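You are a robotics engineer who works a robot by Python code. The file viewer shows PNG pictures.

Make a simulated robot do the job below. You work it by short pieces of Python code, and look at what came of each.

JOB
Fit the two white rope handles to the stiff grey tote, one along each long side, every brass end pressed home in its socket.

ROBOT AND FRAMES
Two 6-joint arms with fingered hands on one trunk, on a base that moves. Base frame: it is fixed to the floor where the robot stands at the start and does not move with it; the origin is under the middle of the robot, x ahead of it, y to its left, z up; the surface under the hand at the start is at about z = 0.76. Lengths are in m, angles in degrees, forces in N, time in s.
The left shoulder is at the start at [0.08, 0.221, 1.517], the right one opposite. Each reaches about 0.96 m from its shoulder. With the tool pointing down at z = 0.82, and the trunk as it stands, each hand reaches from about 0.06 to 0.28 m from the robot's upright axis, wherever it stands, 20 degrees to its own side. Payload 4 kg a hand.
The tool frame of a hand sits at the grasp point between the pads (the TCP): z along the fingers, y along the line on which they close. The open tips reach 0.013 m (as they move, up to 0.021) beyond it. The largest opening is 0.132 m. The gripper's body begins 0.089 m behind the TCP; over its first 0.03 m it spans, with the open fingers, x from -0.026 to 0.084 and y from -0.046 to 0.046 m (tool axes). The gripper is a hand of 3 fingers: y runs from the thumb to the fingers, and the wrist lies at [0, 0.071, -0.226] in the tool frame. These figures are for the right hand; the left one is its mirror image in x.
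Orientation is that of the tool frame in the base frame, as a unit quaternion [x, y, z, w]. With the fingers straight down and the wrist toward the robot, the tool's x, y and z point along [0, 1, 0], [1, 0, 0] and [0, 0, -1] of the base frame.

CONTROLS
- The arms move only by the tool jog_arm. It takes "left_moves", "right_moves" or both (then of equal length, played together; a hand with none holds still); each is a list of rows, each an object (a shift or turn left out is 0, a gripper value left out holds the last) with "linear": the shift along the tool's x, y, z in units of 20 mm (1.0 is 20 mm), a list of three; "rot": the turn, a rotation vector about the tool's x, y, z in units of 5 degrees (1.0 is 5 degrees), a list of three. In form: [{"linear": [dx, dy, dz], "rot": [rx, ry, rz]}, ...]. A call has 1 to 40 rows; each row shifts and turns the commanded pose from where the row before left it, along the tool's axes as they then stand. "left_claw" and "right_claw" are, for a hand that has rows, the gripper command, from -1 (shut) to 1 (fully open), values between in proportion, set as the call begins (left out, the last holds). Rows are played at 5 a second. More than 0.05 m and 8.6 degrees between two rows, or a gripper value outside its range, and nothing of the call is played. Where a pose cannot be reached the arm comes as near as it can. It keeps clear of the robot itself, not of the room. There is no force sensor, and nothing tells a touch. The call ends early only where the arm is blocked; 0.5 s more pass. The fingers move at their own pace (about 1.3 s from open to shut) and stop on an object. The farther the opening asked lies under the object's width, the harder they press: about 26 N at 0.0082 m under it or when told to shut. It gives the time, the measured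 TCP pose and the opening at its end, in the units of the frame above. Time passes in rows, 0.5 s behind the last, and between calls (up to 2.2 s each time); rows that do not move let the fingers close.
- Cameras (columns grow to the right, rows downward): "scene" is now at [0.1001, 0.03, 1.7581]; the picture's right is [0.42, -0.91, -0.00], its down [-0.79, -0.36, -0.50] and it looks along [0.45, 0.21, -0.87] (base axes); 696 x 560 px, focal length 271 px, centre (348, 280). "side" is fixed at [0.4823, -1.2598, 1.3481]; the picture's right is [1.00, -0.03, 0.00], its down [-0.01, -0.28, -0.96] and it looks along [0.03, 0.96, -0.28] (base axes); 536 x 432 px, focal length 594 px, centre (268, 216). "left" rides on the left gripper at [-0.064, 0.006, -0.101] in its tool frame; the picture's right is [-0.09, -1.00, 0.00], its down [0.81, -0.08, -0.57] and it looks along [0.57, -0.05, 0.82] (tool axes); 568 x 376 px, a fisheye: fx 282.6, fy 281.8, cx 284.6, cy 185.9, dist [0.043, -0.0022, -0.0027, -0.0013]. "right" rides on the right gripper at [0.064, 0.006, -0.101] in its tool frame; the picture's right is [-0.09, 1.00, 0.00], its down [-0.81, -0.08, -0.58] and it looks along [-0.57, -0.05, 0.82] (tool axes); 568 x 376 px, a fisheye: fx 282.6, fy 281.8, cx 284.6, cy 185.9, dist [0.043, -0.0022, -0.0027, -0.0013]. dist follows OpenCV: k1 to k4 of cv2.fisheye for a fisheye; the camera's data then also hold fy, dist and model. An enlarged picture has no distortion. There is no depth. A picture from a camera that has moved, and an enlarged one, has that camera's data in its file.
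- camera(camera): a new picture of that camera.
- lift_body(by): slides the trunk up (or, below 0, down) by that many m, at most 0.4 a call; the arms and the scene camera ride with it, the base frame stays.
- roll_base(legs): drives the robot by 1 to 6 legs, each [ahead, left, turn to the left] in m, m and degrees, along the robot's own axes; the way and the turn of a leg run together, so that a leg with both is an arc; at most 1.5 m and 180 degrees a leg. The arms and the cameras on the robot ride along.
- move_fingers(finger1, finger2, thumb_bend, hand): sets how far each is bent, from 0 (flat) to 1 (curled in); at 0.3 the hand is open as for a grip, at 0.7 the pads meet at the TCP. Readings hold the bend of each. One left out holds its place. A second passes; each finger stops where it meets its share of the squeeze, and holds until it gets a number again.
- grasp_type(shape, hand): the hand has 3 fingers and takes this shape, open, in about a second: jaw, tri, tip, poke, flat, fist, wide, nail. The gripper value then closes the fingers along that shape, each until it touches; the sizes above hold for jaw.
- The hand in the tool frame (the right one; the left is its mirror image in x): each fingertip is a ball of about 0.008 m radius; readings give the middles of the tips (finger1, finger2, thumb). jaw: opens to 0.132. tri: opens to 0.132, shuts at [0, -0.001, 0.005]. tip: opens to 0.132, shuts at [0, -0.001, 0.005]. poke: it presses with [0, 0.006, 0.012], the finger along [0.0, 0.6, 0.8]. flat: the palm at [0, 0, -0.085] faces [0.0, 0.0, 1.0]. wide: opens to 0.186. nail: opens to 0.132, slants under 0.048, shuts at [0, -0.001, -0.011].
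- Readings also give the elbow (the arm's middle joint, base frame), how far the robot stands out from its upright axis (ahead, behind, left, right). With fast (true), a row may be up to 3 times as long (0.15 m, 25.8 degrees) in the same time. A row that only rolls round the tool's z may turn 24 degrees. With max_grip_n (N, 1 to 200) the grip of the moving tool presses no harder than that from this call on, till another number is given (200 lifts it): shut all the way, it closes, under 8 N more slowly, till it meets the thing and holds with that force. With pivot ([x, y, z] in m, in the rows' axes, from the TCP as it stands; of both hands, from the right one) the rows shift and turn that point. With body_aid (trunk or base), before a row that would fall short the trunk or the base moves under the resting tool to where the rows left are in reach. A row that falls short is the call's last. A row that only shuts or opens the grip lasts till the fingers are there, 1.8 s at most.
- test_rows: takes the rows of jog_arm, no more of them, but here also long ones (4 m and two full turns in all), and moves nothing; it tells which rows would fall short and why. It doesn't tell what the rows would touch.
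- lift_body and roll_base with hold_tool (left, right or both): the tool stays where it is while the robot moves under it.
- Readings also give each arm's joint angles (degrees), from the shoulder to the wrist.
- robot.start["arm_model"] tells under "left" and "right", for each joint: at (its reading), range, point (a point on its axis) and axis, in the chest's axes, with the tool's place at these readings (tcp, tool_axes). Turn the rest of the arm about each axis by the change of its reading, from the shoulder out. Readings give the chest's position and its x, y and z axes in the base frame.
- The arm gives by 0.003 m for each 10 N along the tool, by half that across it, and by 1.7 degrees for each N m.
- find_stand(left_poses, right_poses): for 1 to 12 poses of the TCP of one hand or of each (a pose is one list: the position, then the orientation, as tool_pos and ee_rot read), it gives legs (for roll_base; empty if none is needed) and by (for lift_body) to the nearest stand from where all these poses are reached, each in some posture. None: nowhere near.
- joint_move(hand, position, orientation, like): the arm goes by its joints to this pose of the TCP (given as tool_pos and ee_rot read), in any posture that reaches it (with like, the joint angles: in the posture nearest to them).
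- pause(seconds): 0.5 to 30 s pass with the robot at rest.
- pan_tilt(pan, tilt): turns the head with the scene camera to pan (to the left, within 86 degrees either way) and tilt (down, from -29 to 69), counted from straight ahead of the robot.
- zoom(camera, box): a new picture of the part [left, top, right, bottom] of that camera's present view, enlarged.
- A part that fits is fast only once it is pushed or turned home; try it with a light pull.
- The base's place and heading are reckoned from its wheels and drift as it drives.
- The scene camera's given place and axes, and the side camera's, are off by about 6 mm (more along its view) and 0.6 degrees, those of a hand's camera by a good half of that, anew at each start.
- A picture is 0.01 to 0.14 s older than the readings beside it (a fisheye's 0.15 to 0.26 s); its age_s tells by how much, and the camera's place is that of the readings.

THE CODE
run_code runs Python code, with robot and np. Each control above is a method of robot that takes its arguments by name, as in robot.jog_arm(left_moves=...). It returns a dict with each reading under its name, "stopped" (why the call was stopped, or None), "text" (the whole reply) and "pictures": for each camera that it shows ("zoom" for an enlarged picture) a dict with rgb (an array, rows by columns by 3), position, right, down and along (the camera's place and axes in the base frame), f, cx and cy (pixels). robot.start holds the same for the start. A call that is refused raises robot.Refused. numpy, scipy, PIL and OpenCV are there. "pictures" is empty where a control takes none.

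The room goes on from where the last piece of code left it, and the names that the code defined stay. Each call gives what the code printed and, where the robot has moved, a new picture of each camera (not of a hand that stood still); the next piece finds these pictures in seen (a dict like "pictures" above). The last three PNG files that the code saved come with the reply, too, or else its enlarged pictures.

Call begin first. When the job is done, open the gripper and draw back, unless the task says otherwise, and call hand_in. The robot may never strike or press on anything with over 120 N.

Request:
begin()

```text
The code runs in /workdir/runs/start0.
time: 0.0
left_tool_pos: [0.7285, 0.2209, 0.9971]
left_ee_rot: [0.685, 0.685, 0.175, 0.174]
left_grip_width: 0.1321
left_shape: jaw
left_bend: [0.3, 0.3, 0.3]
left_fingertips: [[-0.012, 0.0742, 0.0048], [0.0116, 0.074, 0.0046], [0.0, -0.0753, 0.0038]]
left_joint angles: [0.0, 36.5, 0.0, 58.8, 0.0, -106.5, 0.0]
left_elbow: [0.336, 0.2189, 1.2391]
right_tool_pos: [0.6373, -0.0195, 0.9949]
right_ee_rot: [0.707, 0.707, -0.001, -0.001]
right_grip_width: 0.1321
right_shape: jaw
right_bend: [0.3, 0.3, 0.3]
right_fingertips: [[0.0116, 0.0747, 0.0049], [-0.0118, 0.0745, 0.0049], [0.0, -0.0749, 0.0037]]
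right_joint angles: [-17.8, 55.0, 0.0, 22.8, 12.5, -115.8, 19.4]
right_elbow: [0.3947, -0.1208, 1.3316]
trunk travel left (down, up): [-0.769, 0.071]
robot x, y, heading: [0.0014, -0.0009, 0.1]
stands out: [0.807, 0.29, 0.293, 0.31]
chest position: [0.005, 0.0014, 1.5163]
chest axes: [[1.0, 0.0, -0.0038], [0.0, 1.0, -0.0006], [0.0038, 0.0006, 1.0]]
head pan, tilt: [24.5, 59.9]
at 0 s; pictures: scene, right, left, side
```

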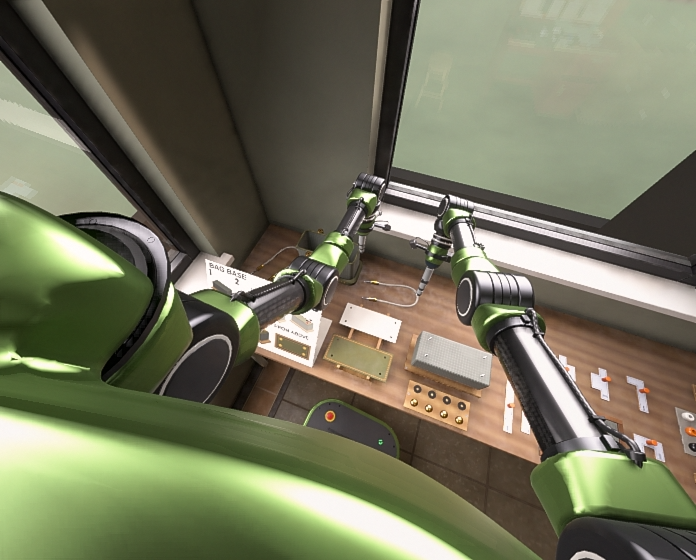

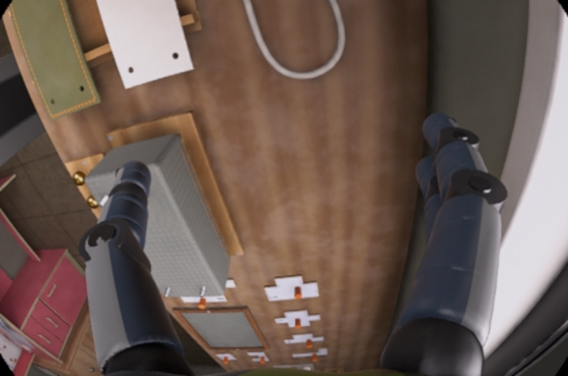

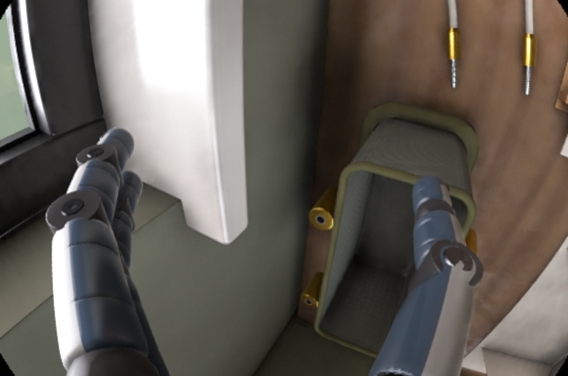

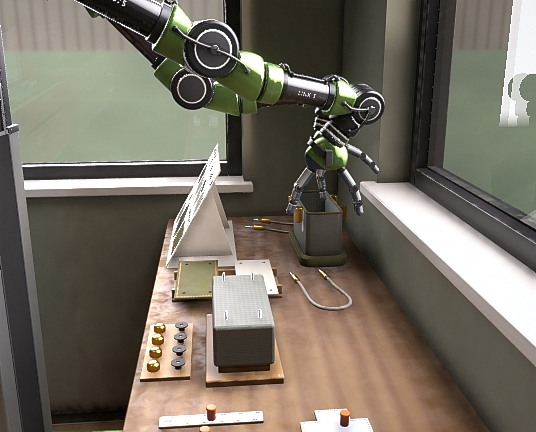

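```python
from PIL import Image
import json
print({k:v for k,v in robot.start.items() if k not in('pictures','text')})
for c,p in robot.start['pictures'].items():
    print(c,{k:v for k,v in p.items() if k!='rgb'})
r=robot.zoom(camera='side',box=[230,170,390,320]); Image.fromarray(r['pictures']['zoom']['rgb']).save('a.png')
print({k:v for k,v in r['pictures']['zoom'].items() if k!='rgb'}, r['pictures']['zoom']['rgb'].shape)
r=robot.zoom(camera='scene',box=[190,200,440,400]); Image.fromarray(r['pictures']['zoom']['rgb']).save('b.png')
r=robot.zoom(camera='left',box=[280,0,568,376]); Image.fromarray(r['pictures']['zoom']['rgb']).save('c.png')
```

```text
{'stopped': None, 'time': 0.0, 'left_tool_pos': [0.7285, 0.2209, 0.9971], 'left_ee_rot': [0.685, 0.685, 0.175, 0.174], 'left_grip_width': 0.1321, 'left_shape': 'jaw', 'left_bend': [0.3, 0.3, 0.3], 'left_fingertips': [[-0.012, 0.0742, 0.0048], [0.0116, 0.074, 0.0046], [0.0, -0.0753, 0.0038]], 'left_joint angles': [0.0, 36.5, 0.0, 58.8, 0.0, -106.5, 0.0], 'left_elbow': [0.336, 0.2189, 1.2391], 'right_tool_pos': [0.6373, -0.0195, 0.9949], 'right_ee_rot': [0.707, 0.707, -0.001, -0.001], 'right_grip_width': 0.1321, 'right_shape': 'jaw', 'right_bend': [0.3, 0.3, 0.3], 'right_fingertips': [[0.0116, 0.0747, 0.0049], [-0.0118, 0.0745, 0.0049], [0.0, -0.0749, 0.0037]], 'right_joint angles': [-17.8, 55.0, 0.0, 22.8, 12.5, -115.8, 19.4], 'right_elbow': [0.3947, -0.1208, 1.3316], 'trunk travel left (down, up)': [-0.769, 0.071], 'robot x, y, heading': [0.0014, -0.0009, 0.1], 'stands out': [0.807, 0.29, 0.293, 0.31], 'chest position': [0.005, 0.0014, 1.5163], 'chest axes': [[1.0, 0.0, -0.0038], [0.0, 1.0, -0.0006], [0.0038, 0.0006, 1.0]], 'head pan, tilt': [24.5, 59.9], 'arm_model': {'left': {'at': [0.0, 36.52, 0.0, 58.8, -0.01, -106.52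, -0.01], 'range': [[-107.0, 107.0], [-66.0, 124.0], [0.0, 0.0], [2.0, 147.0], [-164.0, 164.0], [-115.0, 115.0], [-172.0, 172.0]], 'point': [[0.0738, 0.2199, 0.1042], [0.0742, 0.2199, 0.0006], [0.1415, 0.22, -0.0896], [0.329, 0.2201, -0.2772], [0.4415, 0.2201, -0.3044], [0.673, 0.2201, -0.282], [0.6597, 0.2201, -0.3507]], 'axis': [[-0.0038, -0.0006, 1.0], [0.0, -1.0, -0.0006], [0.0, 0.0, 0.0], [0.0, -1.0, -0.0006], [-0.9953, 0.0001, -0.0966], [0.0, -1.0, -0.0007], [0.1904, -0.0007, 0.9817]], 'slides': [False, False, False, False, False, False, False], 'tcp': [0.7207, 0.2202, -0.5136], 'tool_axes': [[0.0003, 1.0, 0.0007], [0.8744, -0.0006, 0.4852], [0.4852, 0.0005, -0.8744]]}, 'right': {'at': [-17.78, 55.02, 0.0, 22.84, 12.54, -115.82, 19.36], 'range': [[-107.0, 107.0], [-66.0, 124.0], [0.0, 0.0], [2.0, 147.0], [-164.0, 164.0], [-115.0, 115.0], [-172.0, 172.0]], 'point': [[0.0738, -0.2218, 0.1039], [0.0742, -0.2217, 0.0003], [0.1622, -0.1936, -0.0638], [0.3882, -0.1212, -0.1823], [0.4827, -0.0909, -0.242], [0.6994, -0.0214, -0.2901], [0.6548, -0.0214, -0.344]], 'axis': [[0.0038, 0.0006, -1.0], [0.3053, -0.9522, 0.0006], [0.0, 0.0, 0.0], [0.3053, -0.9522, 0.0006], [0.9317, 0.2986, -0.2065], [0.2554, -0.9433, -0.2119], [-0.6381, 0.0002, -0.7699]], 'slides': [False, False, False, False, False, False, False], 'tcp': [0.6301, -0.0214, -0.5161], 'tool_axes': [[-0.0002, 1.0, 0.0004], [1.0, 0.0002, 0.0061], [0.0061, 0.0004, -1.0]]}}}
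scene {'position': array([0.1001, 0.03  , 1.7581]), 'right': array([ 0.4152, -0.9097, -0.001 ]), 'down': array([-0.7893, -0.3597, -0.4976]), 'along': array([ 0.4523,  0.2074, -0.8674]), 'f': 271.3, 'cx': 348.0, 'cy': 280.0, 'age_s': 0.114}
right {'position': array([0.6429, 0.0439, 1.0976]), 'right': array([ 0.9957, -0.0928, -0.0018]), 'down': array([-0.0749, -0.8141,  0.5759]), 'along': array([-0.0549, -0.5733, -0.8175]), 'f': 282.6, 'cx': 284.6, 'cy': 185.9, 'fy': 281.8, 'dist': array([ 0.043 , -0.0022, -0.0027, -0.0013]), 'model': 'fisheye', 'age_s': 0.212}
left {'position': array([0.6851, 0.157 , 1.0884]), 'right': array([-0.874 , -0.0921, -0.4772]), 'down': array([-0.3414,  0.8152,  0.4679]), 'along': array([ 0.3459,  0.5718, -0.7439]), 'f': 282.6, 'cx': 284.6, 'cy': 185.9, 'fy': 281.8, 'dist': array([ 0.043 , -0.0022, -0.0027, -0.0013]), 'model': 'fisheye', 'age_s': 0.21}
side {'position': array([ 0.4823, -1.2598,  1.3481]), 'right': array([ 0.9996, -0.0275,  0.    ]), 'down': array([-0.0077, -0.2802, -0.9599]), 'along': array([ 0.0264,  0.9595, -0.2803]), 'f': 593.5, 'cx': 268.0, 'cy': 216.0, 'age_s': 0.092}
{'position': array([ 0.4823, -1.2598,  1.3481]), 'right': array([ 0.9996, -0.0275,  0.    ]), 'down': array([-0.0077, -0.2802, -0.9599]), 'along': array([ 0.0264,  0.9595, -0.2803]), 'f': 1709.2, 'cx': 147.0, 'cy': 132.5, 'age_s': 0.092} (432, 536, 3)
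at 0 s; pictures: a.png, b.png, c.png
```

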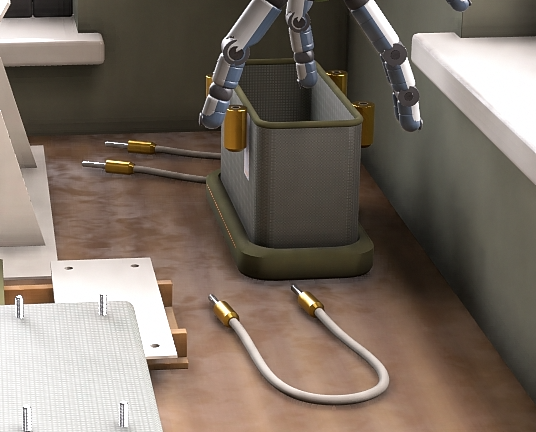

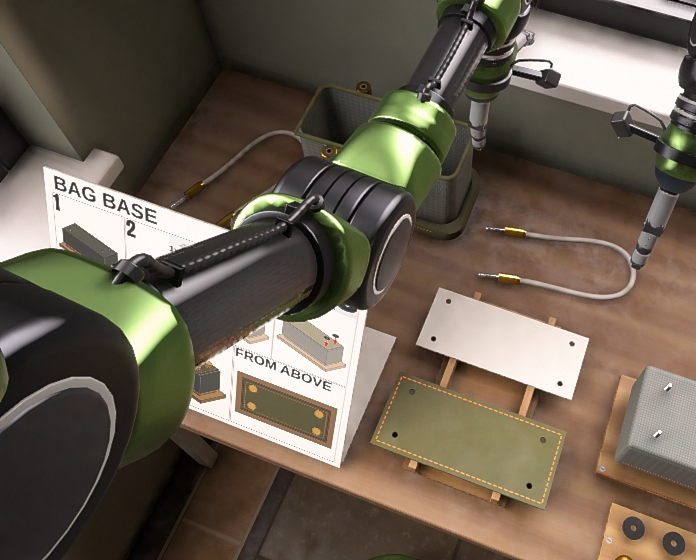

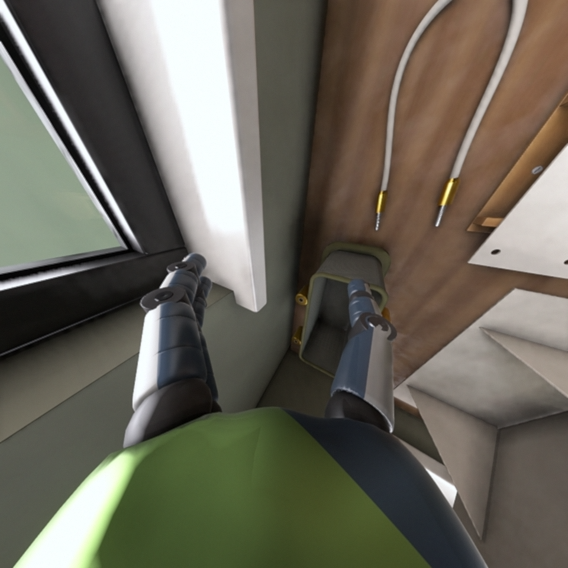

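```python
import numpy as np, cv2
from scipy.spatial.transform import Rotation as R
np.set_printoptions(precision=4,suppress=True,linewidth=150)
def ray(p,u,v):
    if p.get('model')=='fisheye':
        K=np.array([[p['f'],0,p['cx']],[0,p['fy'],p['cy']],[0,0,1.]])
        xd=(u-p['cx'])/p['f']; yd=(v-p['cy'])/p['fy']; td=np.hypot(xd,yd); k=p['dist']; t=td
        for _ in range(30):
            t=t-(t*(1+k[0]*t**2+k[1]*t**4+k[2]*t**6+k[3]*t**8)-td)/(1+3*k[0]*t**2+5*k[1]*t**4+7*k[2]*t**6+9*k[3]*t**8)
        s=np.sin(t)/max(td,1e-9); d=np.array([xd*s,yd*s,np.cos(t)])
    else:
        d=np.array([(u-p['cx'])/p['f'],(v-p['cy'])/p['f'],1.])
    w=d[0]*np.array(p['right'])+d[1]*np.array(p['down'])+d[2]*np.array(p['along'])
    return np.array(p['position']),w/np.linalg.norm(w)
def proj(p,X):
    d=np.array(X)-np.array(p['position']); c=np.array([d@p['right'],d@p['down'],d@p['along']])
    if p.get('model')=='fisheye':
        r=np.hypot(c[0],c[1]); t=np.arctan2(r,c[2]); k=p['dist']; td=t*(1+k[0]*t**2+k[1]*t**4+k[2]*t**6+k[3]*t**8)
        return np.array([p['cx']+p['f']*td*c[0]/r,p['cy']+p['fy']*td*c[1]/r])
    return np.array([p['cx']+p['f']*c[0]/c[2],p['cy']+p['f']*c[1]/c[2]])
def onz(p,u,v,z):
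    o,d=ray(p,u,v); return o+d*(z-o[2])/d[2]
def tri(obs):
    A=np.zeros((3,3));b=np.zeros(3);rs=[ray(*o) for o in obs]
    for o,d in rs:
        M=np.eye(3)-np.outer(d,d);A+=M;b+=M@o
    X=np.linalg.solve(A,b)
    return X,[round(float(np.linalg.norm(np.cross(X-o,d))),4) for o,d in rs]
def zoom(cam,box,name=None):
    r=robot.zoom(camera=cam,box=[int(b) for b in box]); p=r['pictures']['zoom']
    if name: Image.fromarray(p['rgb']).save(name+'.png')
    return p
P0=robot.start['pictures']
zs=zoom('side',[230,170,390,320]); zc=zoom('scene',[190,200,440,400])
print('pin tips', tri([(zs,211,296),(zc,478,275),(P0['left'],528,94)]), tri([(zs,293,287),(zc,486,229),(P0['left'],454,87)]))
print('near socket', tri([(zs,366,105),(P0['left'],321,217)]))
print('far socket', tri([(zs,338,73),(P0['left'],311,298),(zc,364,86)]))
print('inner far', tri([(zs,214,76),(zc,328,152)]))
print('far handle', tri([(zs,105,144),(zc,171,207)]))
print('sill', tri([(zs,414,38),(P0['left'],228,243)]))
print('sign top', tri([(P0['side'],218,145),(zc,44,167)]))
for uv in [(150,300),(135,400),(345,230),(480,430),(225,217)]: print(onz(P0['side'],*uv,0.76))
```

```text
pin tips (array([0.5727, 0.1813, 0.7674]), [0.0087, 0.0095, 0.0022]) (array([0.6504, 0.2018, 0.7664]), [0.0084, 0.0104, 0.0029])
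near socket (array([0.7319, 0.3057, 0.9161]), [0.0024, 0.0024])
far socket (array([0.7187, 0.4313, 0.9093]), [0.0088, 0.0023, 0.0095])
inner far (array([0.5902, 0.4211, 0.9122]), [0.0077, 0.0077])
far handle (array([0.4794, 0.6545, 0.772 ]), [0.0072, 0.0072])
sill (array([0.7767, 0.3084, 0.98  ]), [0.0015, 0.0015])
sign top (array([0.3668, 0.6614, 1.0259]), [0.0063, 0.0063])
[0.2372 0.0478 0.76  ]
[ 0.2788 -0.3655  0.76  ]
[0.785  0.5831 0.76  ]
[ 0.8397 -0.4631  0.76  ]
[0.3863 0.745  0.76  ]
at 0 s; pictures: 005_zoom.png, 006_zoom.png
```

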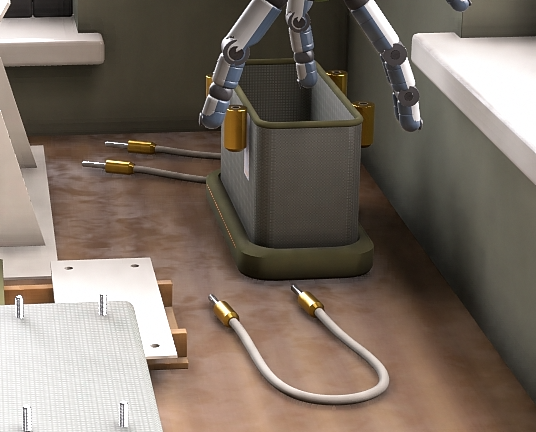

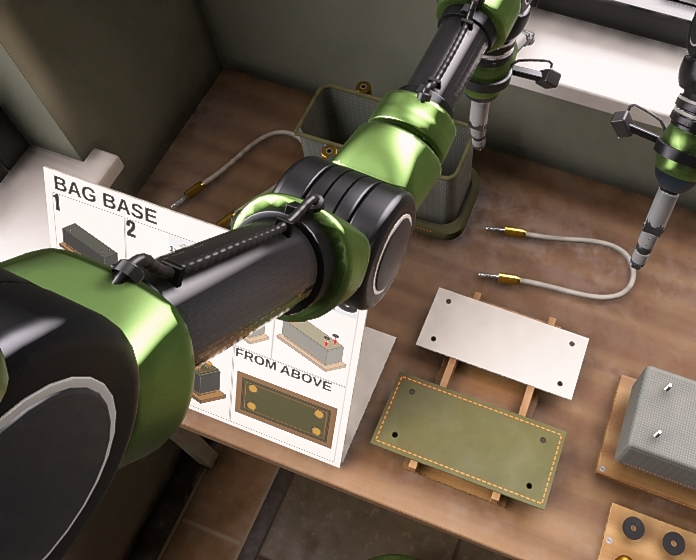

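```python
from scipy.spatial.transform import Slerp
S={'r':robot.start}
def upd(r):
    S['r']=r
    if r.get('stopped'): print('STOPPED:',r['stopped'])
    return r
def pose(h,r=None):
    r=r or S['r']; return np.array(r[h+'_tool_pos']),R.from_quat(r[h+'_ee_rot'])
def mkrows(p0,R0,wps,step=0.02,astep=5,nmin=1):
    rows=[];p,Q=np.array(p0,float),R0
    for (p1,R1) in wps:
        p1=np.array(p1,float)
        if R1 is None: R1=Q
        n=max(nmin,int(np.ceil(max(np.linalg.norm(p1-p)/step,np.degrees((Q.inv()*R1).magnitude())/astep)-1e-6)))
        rv=(Q.inv()*R1).as_rotvec()/n; dp=(p1-p)/n
        for i in range(n):
            rows.append({'linear':[float(a) for a in Q.inv().apply(dp)/0.02],'rot':[float(a) for a in np.degrees(rv)/5]})
            Q=Q*R.from_rotvec(rv)
        p=p1
    return rows
def show(h):
    r=S['r'];p,Q=pose(h)
    print(h,'t',r['time'],'pos',p,'x',Q.as_matrix()[:,0].round(3),'z',Q.as_matrix()[:,2].round(3),'w',r[h+'_grip_width'],'q',r[h+'_joint angles'])
def go(h,wps,step=0.02,astep=5,claw=None,quiet=False,**kw):
    p,Q=pose(h); rows=mkrows(p,Q,wps,step,astep)
    for i in range(0,len(rows),40):
        a={h+'_moves':rows[i:i+40]}
        if claw is not None: a[h+'_claw']=claw
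        r=upd(robot.jog_arm(**a,**kw))
        if r.get('stopped'): break
    if not quiet: show(h)
    return r
def test(h,wps,step=0.04,astep=8):
    p,Q=pose(h); rows=mkrows(p,Q,wps,step,astep)
    r=robot.test_rows(**{h+'_moves':rows}); print(r['text'][:600]); return r
def ori(x,z):
    z=np.array(z,float);z/=np.linalg.norm(z);x=np.array(x,float);x-=z*(x@z);x/=np.linalg.norm(x)
    return R.from_matrix(np.c_[x,np.cross(z,x),z])
NOM=ori([0,1,0],[0,0,-1])
p,Q=pose('left')
test('left',[(p+[-0.04,0,0.08],Q),([0.62,0.22,1.10],R.from_euler('y',-15,degrees=True)*NOM)])
r=go('left',[(p+[-0.04,0,0.08],Q)])
print(r['text'])
```

```text
left hand would fall short: row 2, 3, 4, 5 (row 2: joint 5 at its end (1 is at the shoulder); short by 0.014 m and 0.0 degrees; no clear posture reaches the last pose from here; with body_aid the robot looks for a place from which the rows are in reach)
left fingertips at the last pose, as now bent (base frame): [[0.691, 0.208, 1.116], [0.691, 0.232, 1.116], [0.547, 0.22, 1.078]]
left t 1.8 pos [0.7069 0.2214 1.0377] x [-0.     1.     0.001] z [ 0.483  0.001 -0.875] w 0.1321 q [-0.1, 32.8, 0.0, 72.0, -0.1, -115.7, 0.0]
time: 1.8
left_tool_pos: [0.7069, 0.2214, 1.0377]
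left_ee_rot: [0.685, 0.685, 0.177, 0.176]
left_grip_width: 0.1321
left_shape: jaw
left_bend: [0.3, 0.3, 0.3]
left_fingertips: [[-0.012, 0.0742, 0.0048], [0.0116, 0.074, 0.0046], [0.0, -0.0753, 0.0038]]
left_joint angles: [-0.1, 32.8, 0.0, 72.0, -0.1, -115.7, 0.0]
left_elbow: [0.3156, 0.2209, 1.2216]
left hand out of reach, approached as far as the arm can: row 3 (row 3: joint 5 at its end (1 is at the shoulder); short by 0.008 m and 0.0 degrees)
right_tool_pos: [0.637, -0.0198, 0.9949]
right_ee_rot: [0.707, 0.707, -0.002, -0.001]
right_grip_width: 0.1321
right_shape: jaw
right_bend: [0.3, 0.3, 0.3]
right_fingertips: [[0.0116, 0.0747, 0.0049], [-0.0118, 0.0745, 0.0049], [0.0, -0.0749, 0.0037]]
right_joint angles: [-17.8, 55.1, 0.0, 22.6, 12.5, -115.8, 19.3]
right_elbow: [0.3939, -0.1204, 1.3353]
left joints allow a turn about the tool's z of: [170.0, -170.0]
trunk travel left (down, up): [-0.769, 0.071]
robot x, y, heading: [0.0014, -0.0009, 0.1]
stands out: [0.786, 0.29, 0.294, 0.31]
chest position: [0.0049, 0.0014, 1.5163]
chest axes: [[1.0, 0.0, -0.0037], [0.0, 1.0, -0.0006], [0.0037, 0.0006, 1.0]]
head pan, tilt: [24.5, 59.9]
at 2 s; pictures: scene, left, side
```

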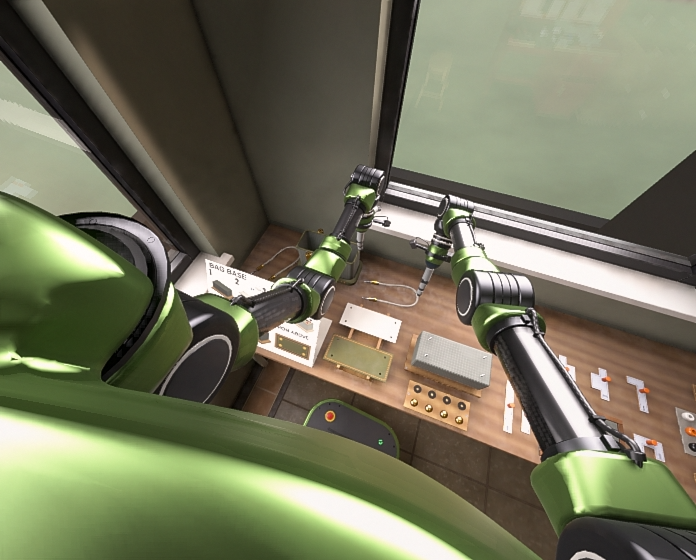

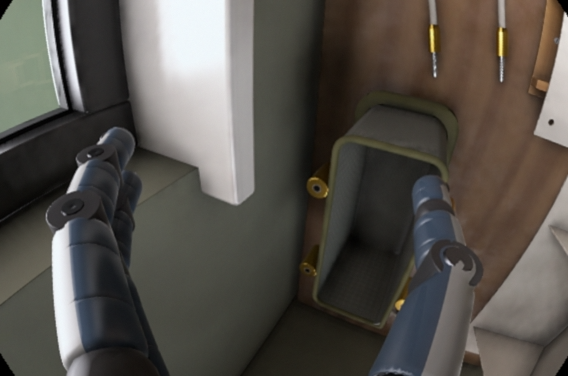

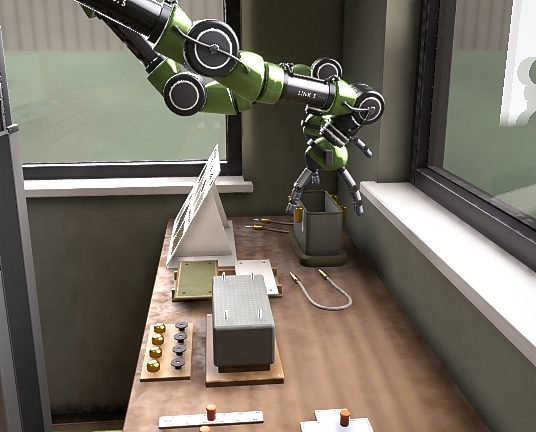

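```python
from scipy.optimize import least_squares
AM=robot.start['arm_model']
JI=[0,1,3,4,5,6]
def rod(a,t):
    K=np.array([[0,-a[2],a[1]],[a[2],0,-a[0]],[-a[1],a[0],0]]);return np.eye(3)+np.sin(t)*K+(1-np.cos(t))*K@K
MD={}
for h in AM:
    m=AM[h]; MD[h]=dict(at=np.array(m['at'])[JI],pt=np.array(m['point'])[JI],ax=np.array([np.array(m['axis'][i])/np.linalg.norm(m['axis'][i]) for i in JI]),
        tcp=np.array(m['tcp']),Rt=R.from_matrix(np.array(m['tool_axes']).T).as_matrix(),lo=np.array(m['range'])[JI,0],hi=np.array(m['range'])[JI,1])
def chest(r=None):
    r=r or S['r']; return np.array(r['chest position']),np.array(r['chest axes']).T
def fk(h,q,ch=None,full=False):
    m=MD[h]; c,Rc=ch if ch is not None else chest(); Rm=Rc.copy(); t=c.copy(); pts=[];axs=[]
    for i in range(6):
        pts.append(Rm@m['pt'][i]+t); axs.append(Rm@m['ax'][i])
        Ri=rod(m['ax'][i],np.radians(q[i]-m['at'][i])); t=t+Rm@(m['pt'][i]-Ri@m['pt'][i]); Rm=Rm@Ri
    p=Rm@m['tcp']+t; Rt=Rm@m['Rt']
    return (p,Rt,np.array(pts),np.array(axs)) if full else (p,Rt)
def curq(h): return np.array(S['r'][h+'_joint angles'])[JI]
def ik1(h,p,Q,q0,ch=None,it=60):
    m=MD[h]; q=np.array(q0,float); Qm=Q.as_matrix(); p=np.array(p,float)
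    for _ in range(it):
        pp,Rt,pts,axs=fk(h,q,ch,True)
        e=np.r_[p-pp,0.3*R.from_matrix(Qm@Rt.T).as_rotvec()]
        if np.linalg.norm(e)<2e-4: break
        J=np.r_[np.cross(axs,pp-pts).T,0.3*axs.T]
        dq=np.degrees(J.T@np.linalg.solve(J@J.T+2e-4*np.eye(6),e)); dq*=min(1,25/max(1e-9,np.abs(dq).max()))
        q=np.clip(q+dq,m['lo'],m['hi'])
    return q,np.linalg.norm(e)
def ikall(h,p,Q,ch=None):
    out=[]
    for q4 in(-120,-40,40,120):
        for q5 in(-70,70):
            for q6 in (-100,0,100):
                q,e=ik1(h,p,Q,[0,40,50,q4,q5,q6],ch,40)
                if e<1e-3 and not any(np.abs(q-o).max()<3 for o in out): out.append(q)
    return out
def margin(h,q): m=MD[h]; return min((q-m['lo']).min(),(m['hi']-q).min())
for h in('left','right'):
    p,Rt,pts,axs=fk(h,curq(h),full=True); print(h,p,pose(h)[0],np.degrees((R.from_matrix(Rt).inv()*pose(h)[1]).magnitude())); print(pts)
    print('in tool',(pts[3:]-p)@Rt, axs[5]@Rt)
import time;t=time.time();print(ikall('left',[0.6,0.18,0.78],NOM),time.time()-t)
print(ikall('left',[0.6,0.18,1.0],NOM))
print(ikall('left',[0.6,0.3,1.05],NOM))
```

```text
left [0.7026 0.2206 1.041 ] [0.7069 0.2214 1.0377] 0.24021342440208115
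[[0.0791 0.2214 1.6201]
 [0.0791 0.2213 1.5165]
 [0.3143 0.2209 1.2219]
 [0.4297 0.2207 1.2131]
 [0.6545 0.2203 1.2725]
 [0.6413 0.2204 1.2038]]
in tool [[ 0.     -0.1547 -0.2832]
 [ 0.0001  0.0707 -0.2257]
 [-0.      0.0257 -0.172 ]] [ 0.0001  0.6428 -0.766 ]
right [ 0.6325 -0.0204  0.9976] [ 0.637  -0.0198  0.9949] 0.2730037597826068
[[ 0.0791 -0.2203  1.6201]
 [ 0.0791 -0.2203  1.5165]
 [ 0.3926 -0.1197  1.3331]
 [ 0.4867 -0.0895  1.2728]
 [ 0.7031 -0.02    1.2232]
 [ 0.6582 -0.0201  1.1695]]
in tool [[-0.0692 -0.1458 -0.2751]
 [ 0.0001  0.0707 -0.2256]
 [ 0.0001  0.0257 -0.1719]] [ 0.     -0.6428  0.766 ]
[] 0.8943436145782471
[]
[]
at 2 s; pictures: none, as the robot has not moved
```

```python
# rough obstacles: name, lo, hi
OBS={'table':([0.25,-2,0.0],[0.85,0.8,0.76]),'wall_low':([0.80,-2,0],[2,2,0.96]),'pier':([0.80,0.27,0],[2,2,3]),'window':([0.92,-2,0],[2,2,3]),
 'sill':([0.775,-2,0.945],[1,0.315,0.982]),'lwall':([-2,0.76,0],[2,2,3]),'lsill':([-2,0.71,0.87],[0.47,2,0.93]),
 'sign':([0.27,0.26,0.76],[0.40,0.68,1.035]),'signfoot':([0.27,0.26,0.76],[0.45,0.68,0.85]),'tote':([0.60,0.25,0.76],[0.72,0.48,0.915]),'box':([0.37,-0.27,0.76],[0.52,-0.02,0.87])}
def sdbox(X,lo,hi):
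    lo=np.array(lo);hi=np.array(hi);d=np.maximum(lo-X,X-hi)
    return np.linalg.norm(np.maximum(d,0),axis=-1)+np.minimum(d.max(-1),0)
def body(h,q,ch=None,w=0.132,fing=True):
    p,Rt,pts,axs=fk(h,q,ch,True); p=p+np.array([0.004,0,-0.003]); s=-1 if h=='left' else 1
    L=[]
    for t in np.linspace(0.3,1,5): L.append(('upper',pts[1]+(pts[2]-pts[1])*t,0.07))
    L.append(('elbow',pts[2],0.08))
    for t in np.linspace(0,1,5): L.append(('fore',pts[3]+(pts[4]-pts[3])*t,0.05))
    L.append(('wrist',pts[4]+axs[4]*0.02,0.052));L.append(('wrist',pts[4]-axs[4]*0.02,0.052))
    T=lambda v:p+Rt@np.array(v)
    L+= [('flange',T([0,0.026,-0.172]),0.042),('palm',T([0,0,-0.125]),0.04),('palm',T([0,0.025,-0.10]),0.03),('palm',T([0,-0.025,-0.10]),0.03),('cam',T([s*0.066,0.006,-0.108]),0.026)]
    if fing:
        a=w/2+0.008
        for x,sg in((0.012,1),(-0.012,1),(0,-1)):
            L.append(('tip',T([x,sg*a,0.005]),0.008)); L.append(('fing',T([x,sg*(0.6*a+0.02),-0.025]),0.011)); L.append(('fing',T([x,sg*(0.3*a+0.03),-0.055]),0.013))
    return L
def clear(h,q,ch=None,w=0.132,skip=(),fing=True):
    L=body(h,q,ch,w,fing); X=np.array([l[1] for l in L]); rr=np.array([l[2] for l in L]); best=(9,'','')
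    for n,(lo,hi) in OBS.items():
        if n in skip: continue
        d=sdbox(X,lo,hi)-rr; i=d.argmin()
        if d[i]<best[0]: best=(round(float(d[i]),3),L[i][0],n)
    return best
def armdist(ql,qr,ch=None,wl=0.132,wr=0.132):
    A=body('left',ql,ch,wl);B=body('right',qr,ch,wr)
    XA=np.array([l[1] for l in A]);XB=np.array([l[1] for l in B])
    D=np.linalg.norm(XA[:,None]-XB[None],axis=-1)-np.array([l[2] for l in A])[:,None]-np.array([l[2] for l in B])[None]
    i,j=np.unravel_index(D.argmin(),D.shape); return round(float(D[i,j]),3),A[i][0],B[j][0]
def chk(h,wps,w=None,skip=(),verbose=True,ch=None,q0=None,start=None):
    p,Q=start or pose(h); q=curq(h) if q0 is None else q0; w=S['r'][h+'_grip_width'] if w is None else w
    off=np.array([0.004,0,-0.003]); ok=True
    for p1,Q1 in wps:
        p1=np.array(p1,float); Q1=Q if Q1 is None else Q1
        n=int(max(np.linalg.norm(p1-p)/0.02,np.degrees((Q.inv()*Q1).magnitude())/5))+1; rv=(Q.inv()*Q1).as_rotvec()
        worst=(9,);mm=999;me=0;ad=(9,);jump=0
        for t in np.linspace(0,1,n+1)[1:]:
            qn,e=ik1(h,p+(p1-p)*t-off,Q*R.from_rotvec(rv*t),q,ch); jump=max(jump,np.abs(qn-q).max()); q=qn
            worst=min(worst,clear(h,q,ch,w,skip)); mm=min(mm,margin(h,q)); me=max(me,e)
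            ad=min(ad,armdist(q,curq('right'),ch,w,S['r']['right_grip_width']) if h=='left' else armdist(curq('left'),q,ch,S['r']['left_grip_width'],w))
        if verbose: print(p1,'q',q.round(0),'margin',round(mm,1),'err',round(me,4),'jump',round(jump),worst,ad)
        ok&=me<2e-3
        p,Q=p1,Q1
    return ok,q
def oyz(y,z):
    z=np.array(z,float);z/=np.linalg.norm(z);y=np.array(y,float);y-=z*(y@z);y/=np.linalg.norm(y)
    return R.from_matrix(np.c_[np.cross(y,z),y,z])
p,Q=pose('left')
Q1=R.from_euler('y',-20,degrees=True)*Q
Q2=oyz([0,1,0],[1,0,-1])
wps=[([0.68,0.22,1.08],Q1),([0.62,0.28,1.12],Q2)]
chk('left',wps)
```

```text
[0.68 0.22 1.08] q [  -0.   17.   98.   -0. -107.    0.] margin 0.1 err 0.0 jump 6 (0.042, 'tip', 'pier') (0.064, 'cam', 'cam')
[0.62 0.28 1.12] q [ 19.   7. 112.  52. -90.  68.] margin 6.8 err 0.0 jump 4 (0.063, 'elbow', 'sign') (0.08, 'cam', 'cam')
at 2 s; pictures: none, as the robot has not moved
```

```python
go('left',wps)
zl=zoom('left',[130,30,440,300],'a')
```

```text
left t 6.8 pos [0.6188 0.2801 1.1209] x [-0.71   0.001 -0.704] z [ 0.704 -0.003 -0.71 ] w 0.1321 q [19.0, 6.7, 0.0, 112.6, 51.7, -90.2, 68.2]
at 7 s; pictures: scene, left, side, a.png
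```

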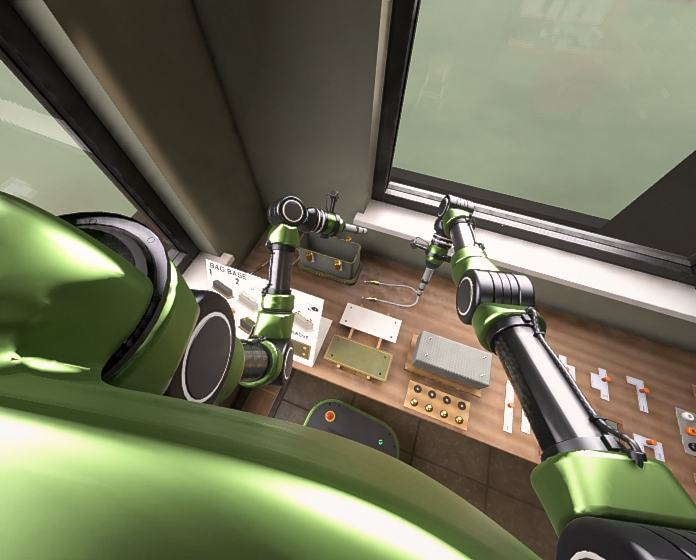

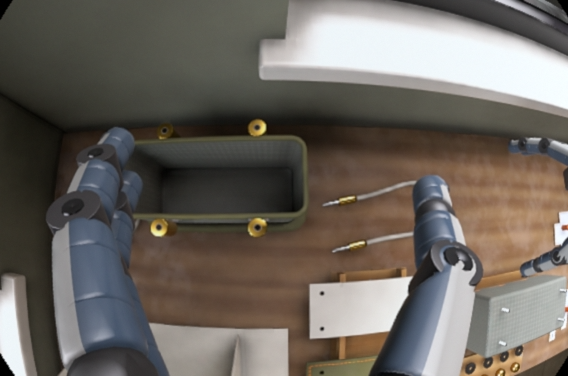

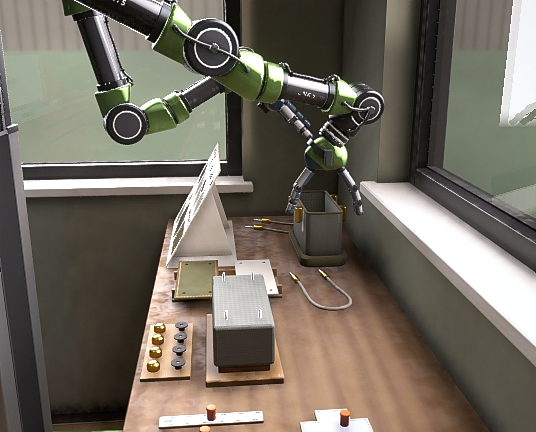

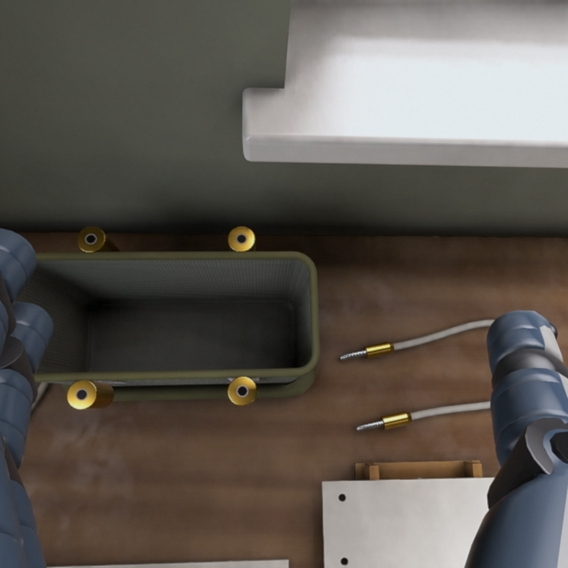

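```python
V1=dict(seen); V1['zl']=zl
V1['e']=zoom('left',[305,180,395,270],'a')
V1['s']=zoom('left',[225,195,290,260],'b')
V1['side']=zoom('side',[270,180,360,252],'c')
```

```text
at 7 s; pictures: a.png, b.png, c.png
```

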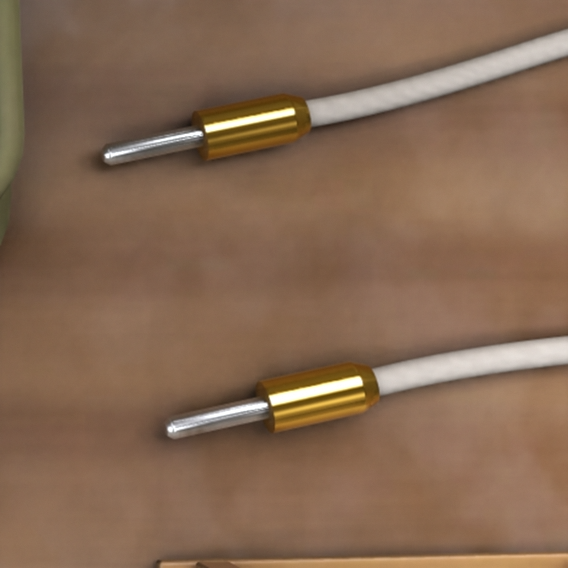

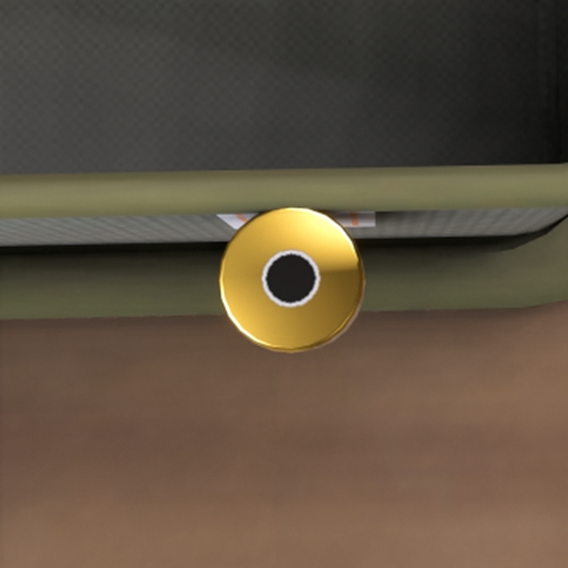

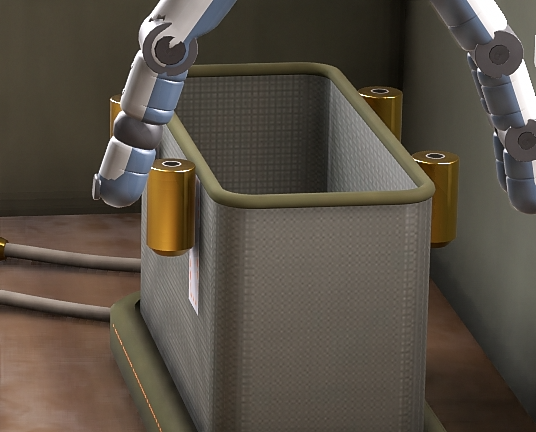

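```python
print('sock NR', tri([(V1['s'],291,278),(V1['side'],172,163)]))
print('sock WR', tri([(zl,242,239),(V1['side'],435,156),(P0['left'],321,217)]))
print('sock WL', tri([(zl,91,239),(V1['side'],381,91),(P0['left'],311,298)]))
z=0.917
for uv in[(242,239),(91,239),(242,391),(81,395)]: print(onz(zl,*uv,z))
print('dia',np.linalg.norm(onz(V1['s'],220,280,z)-onz(V1['s'],364,280,z)),'hole',np.linalg.norm(onz(V1['s'],267,278,z)-onz(V1['s'],315,278,z)),'ring',np.linalg.norm(onz(V1['s'],262,278,z)-onz(V1['s'],320,278,z)))
e=V1['e'];z=0.767
for nm,pts in(('A',[(166,429),(266,406),(365,385),(379,382)]),('B',[(102,157),(200,136),(296,117),(309,114)])):
    X=[onz(e,*p,z) for p in pts]; print(nm,X,[np.linalg.norm(X[i+1]-X[i]).round(4) for i in range(3)])
print('ferr dia',np.linalg.norm(onz(e,305,371,z)-onz(e,316,423,z)),'pin',np.linalg.norm(onz(e,218,407,z)-onz(e,222,428,z)),'rope',np.linalg.norm(onz(e,450,353,z)-onz(e,454,382,z)))
print('tips',tri([(e,166,429),(zs,211,296),(P0['left'],528,94)]),tri([(e,102,157),(zs,293,287),(P0['left'],454,87)]))
print('sill',tri([(zl,245,140),(zs,414,38),(P0['left'],228,243)]))
print('wall foot',onz(zl,450,236,0.76),onz(zl,150,228,0.76))
for uv in [(315,255),(315,375),(100,255),(100,378)]: print('rim',onz(zl,*uv,0.917))
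r=upd(robot.pan_tilt(pan=40,tilt=60)); zc=zoom('scene',[270,200,450,345],'a')
```

```text
sock NR (array([0.6042, 0.2964, 0.9181]), [0.0051, 0.0051])
sock WR (array([0.727 , 0.3063, 0.9154]), [0.0078, 0.0052, 0.0027])
sock WL (array([0.7169, 0.4231, 0.9153]), [0.0083, 0.0065, 0.0031])
[0.718  0.3065 0.917 ]
[0.7076 0.4224 0.917 ]
[0.5991 0.2969 0.917 ]
[0.5886 0.4132 0.917 ]
dia 0.021420483660127793 hole 0.007140778493633577 ring 0.008628442878654673
A [array([0.5688, 0.1729, 0.767 ]), array([0.577, 0.144, 0.767]), array([0.5847, 0.1151, 0.767 ]), array([0.5858, 0.111 , 0.767 ])] [np.float64(0.03), np.float64(0.0299), np.float64(0.0043)]
B [array([0.6453, 0.1945, 0.767 ]), array([0.6535, 0.1656, 0.767 ]), array([0.6612, 0.137 , 0.767 ]), array([0.6624, 0.1331, 0.767 ])] [np.float64(0.03), np.float64(0.0296), np.float64(0.0041)]
ferr dia 0.014880630801169912 pin 0.005950856773296451 rope 0.008295920331155374
tips (array([0.5752, 0.1768, 0.7749]), [0.0062, 0.0044, 0.0028]) (array([0.6515, 0.1976, 0.7738]), [0.0072, 0.0045, 0.0033])
sill (array([0.7728, 0.3065, 0.9788]), [0.0077, 0.0054, 0.0023])
wall foot [0.8054 0.0633 0.76  ] [0.7825 0.4235 0.76  ]
rim [0.7099 0.2476 0.917 ]
rim [0.6147 0.2427 0.917 ]
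rim [0.6953 0.414  0.917 ]
rim [0.6017 0.4014 0.917 ]
at 8 s; pictures: scene, side, a.png
```

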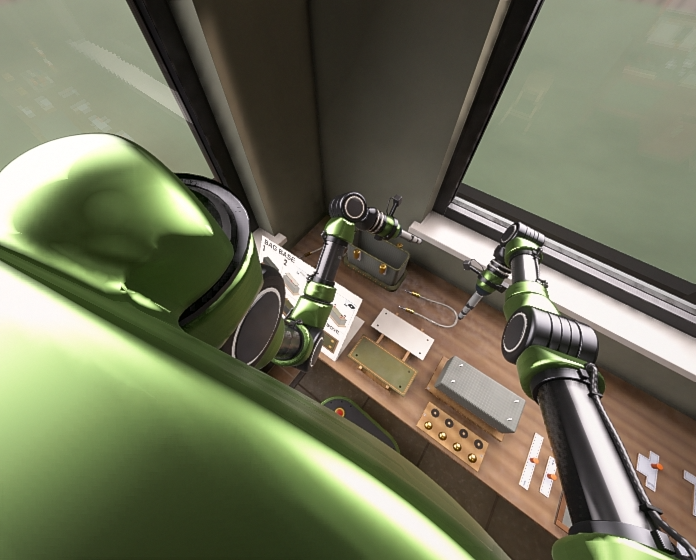

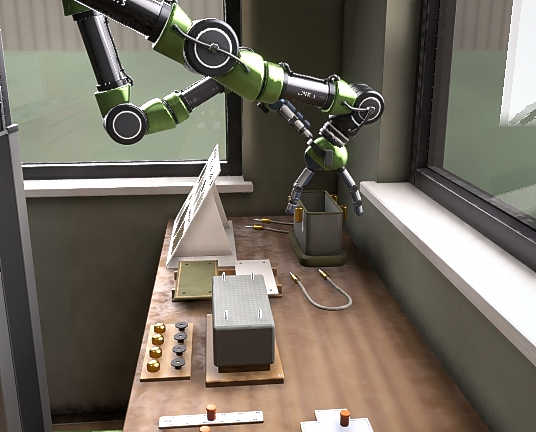

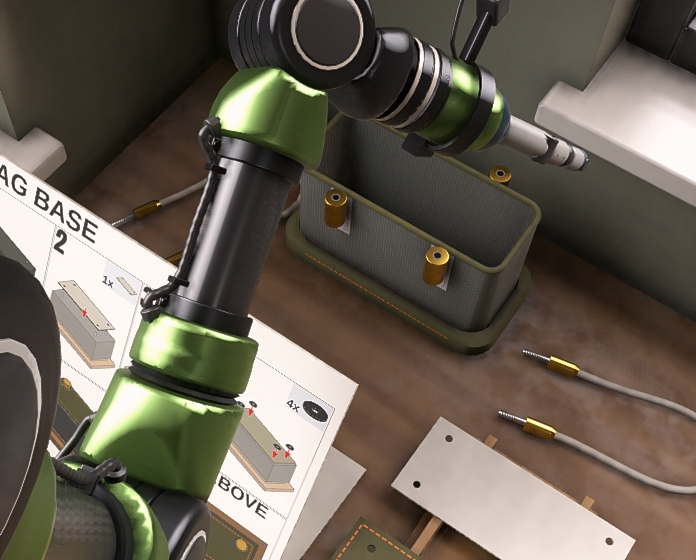

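```python
Q3=R.from_euler('z',20,degrees=True)*oyz([0,1,0],[1,0,-1.15])
wps=[([0.60,0.50,1.10],Q3)]
ok,q=chk('left',wps)
```

```text
[0.6 0.5 1.1] q [ 40.  15.  99.  51. -90.  67.] margin 23.6 err 0.0 jump 2 (0.078, 'elbow', 'sign') (0.147, 'tip', 'cam')
at 8 s; pictures: none, as the robot has not moved
```

```python
go('left',wps)
```

```text
left t 11.6 pos [0.6005 0.498  1.0999] x [-0.705 -0.257 -0.661] z [ 0.621  0.228 -0.75 ] w 0.1321 q [39.6, 14.6, 0.0, 100.2, 50.8, -90.1, 66.7]
at 12 s; pictures: scene, left, side
```

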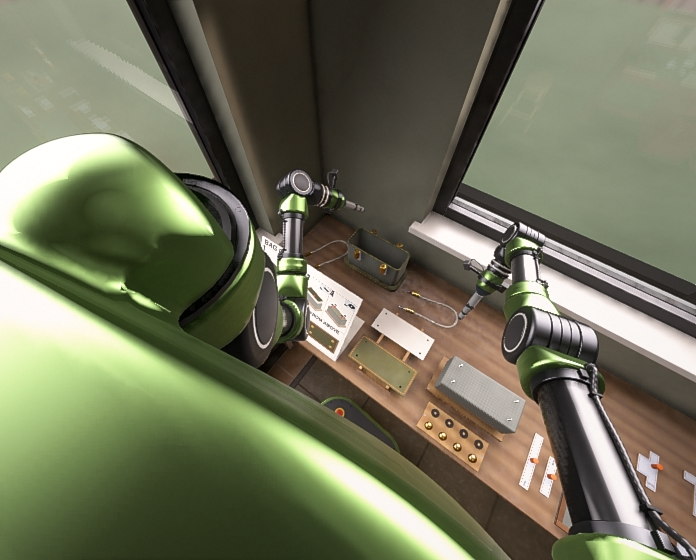

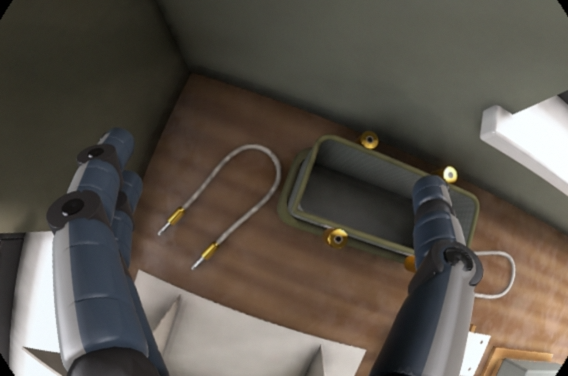

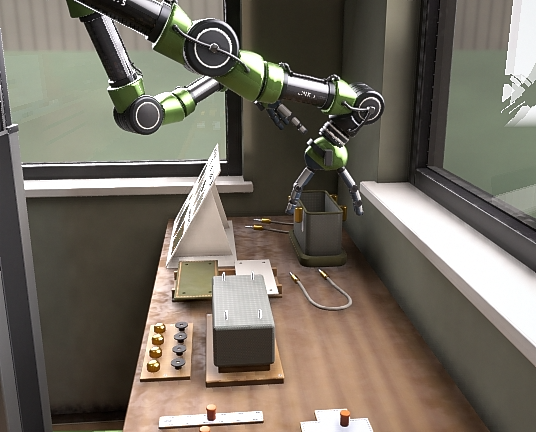

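```python
V2=dict(seen); L=V2['left']
z2=zoom('left',[130,120,330,320],'a')
for n,uv in dict(tip1=(159,234),f1=(176,217),tip2=(193,268),f2=(209,252),loop=(252,147),loop2=(279,175)).items(): print(n,onz(L,*uv,0.768))
for n,uv in dict(corner=(192,73),ledge=(140,190),signfootL=(139,270),signfootR=(366,349),wall=(470,188)).items(): print(n,onz(L,*uv,0.76))
for n,uv,uv1 in (('WL',(369,140),(91,239)),('WR',(451,174),(242,239)),('NL',(337,238),(81,395))): print(n,tri([(L,*uv),(zl,*uv1)]))
print('sill',tri([(L,484,113),(zl,245,92)]),tri([(L,481,136),(zl,245,140)]))
print('lsill',tri([(L,52,233),(V1['left'],22,274)]),tri([(L,52,233),(V2['side'],252,182)]))
s2=zoom('side',[150,130,290,280],'b')
```

```text
tip1 [0.478  0.6489 0.768 ]
f1 [0.5164 0.6336 0.768 ]
tip2 [0.4528 0.5737 0.768 ]
f2 [0.4886 0.5602 0.768 ]
loop [0.6726 0.5682 0.768 ]
loop2 [0.6486 0.5089 0.768 ]
corner [0.7563 0.7314 0.76  ]
ledge [0.5281 0.7159 0.76  ]
signfootL [0.4021 0.6608 0.76  ]
signfootR [0.43   0.2419 0.76  ]
wall [0.7844 0.1592 0.76  ]
WL (array([0.7107, 0.4261, 0.9083]), [0.0001, 0.0001])
WR (array([0.7208, 0.3069, 0.9108]), [0.0004, 0.0004])
NL (array([0.589 , 0.4173, 0.9067]), [0.0006, 0.0006])
sill (array([0.8026, 0.3099, 0.9624]), [0.0077, 0.0077]) (array([0.7694, 0.3073, 0.9598]), [0.0056, 0.0056])
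lsill (array([0.4254, 0.7974, 0.7993]), [0.0384, 0.0384]) (array([0.4608, 0.7394, 0.8993]), [0.0246, 0.0246])
at 12 s; pictures: a.png, b.png
```

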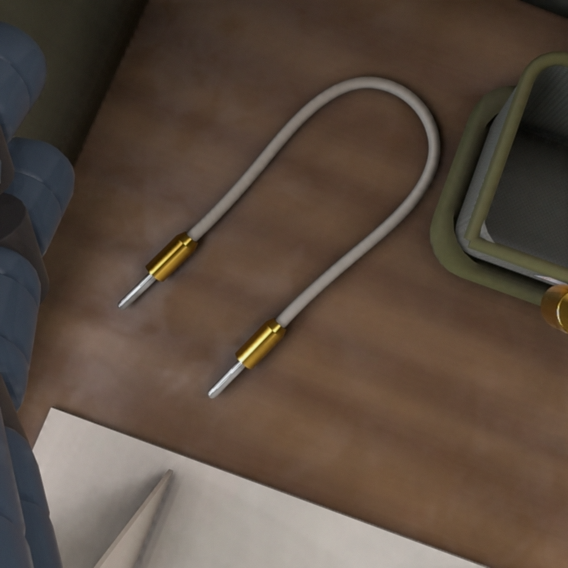

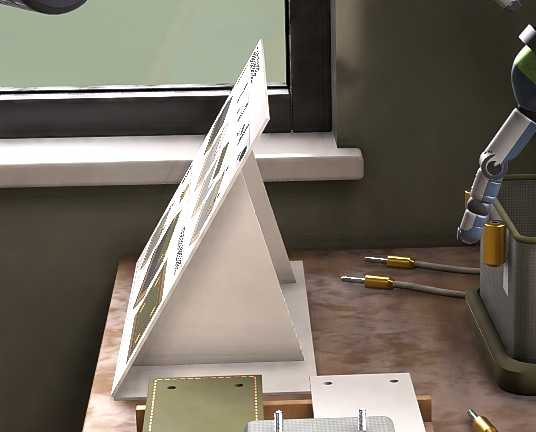

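```python
def claw(h,v,n=1,**kw):
    r=upd(robot.jog_arm(**{h+'_moves':[{'linear':[0,0,0],'rot':[0,0,0]}]*n,h+'_claw':v},**kw))
    print(h,'w',r[h+'_grip_width'],'bend',r[h+'_bend'],'tips',r[h+'_fingertips']); return r
ims=[]
for sh in('jaw','tri','tip','nail'):
    upd(robot.grasp_type(shape=sh,hand='right'))
    claw('right',-1+2*0.015/0.132)
    ims.append(zoom('side',[285,135,375,225])['rgb'])
Image.fromarray(np.vstack([np.hstack(ims[:2]),np.hstack(ims[2:])])).save('a.png')
upd(robot.grasp_type(shape='jaw',hand='right'));claw('right',-1+2*0.015/0.132)
```

```text
right w 0.0153 bend [0.66, 0.66, 0.65] tips [[0.0117, 0.015, 0.0051], [-0.0128, 0.0147, 0.0053], [0.0001, -0.0156, 0.0035]]
right w 0.0156 bend [0.66, 0.66, 0.65] tips [[0.0123, 0.0142, 0.0056], [-0.0124, 0.0139, 0.0053], [0.0001, -0.014, 0.0028]]
right w 0.0143 bend [0.65, 0.65, 0.66] tips [[0.0121, 0.0154, 0.0048], [-0.0122, 0.0161, 0.0052], [-0.0005, -0.0162, 0.0038]]
right w 0.015 bend [0.71, 0.71, 0.51] tips [[0.012, 0.0152, -0.0108], [-0.0119, 0.0153, -0.0116], [-0.0003, -0.0171, -0.0122]]
right w 0.0125 bend [0.66, 0.66, 0.66] tips [[0.0114, 0.0158, 0.0053], [-0.0119, 0.015, 0.0054], [0.0002, -0.0159, 0.0048]]
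at 30 s; pictures: scene, right, side, a.png
```

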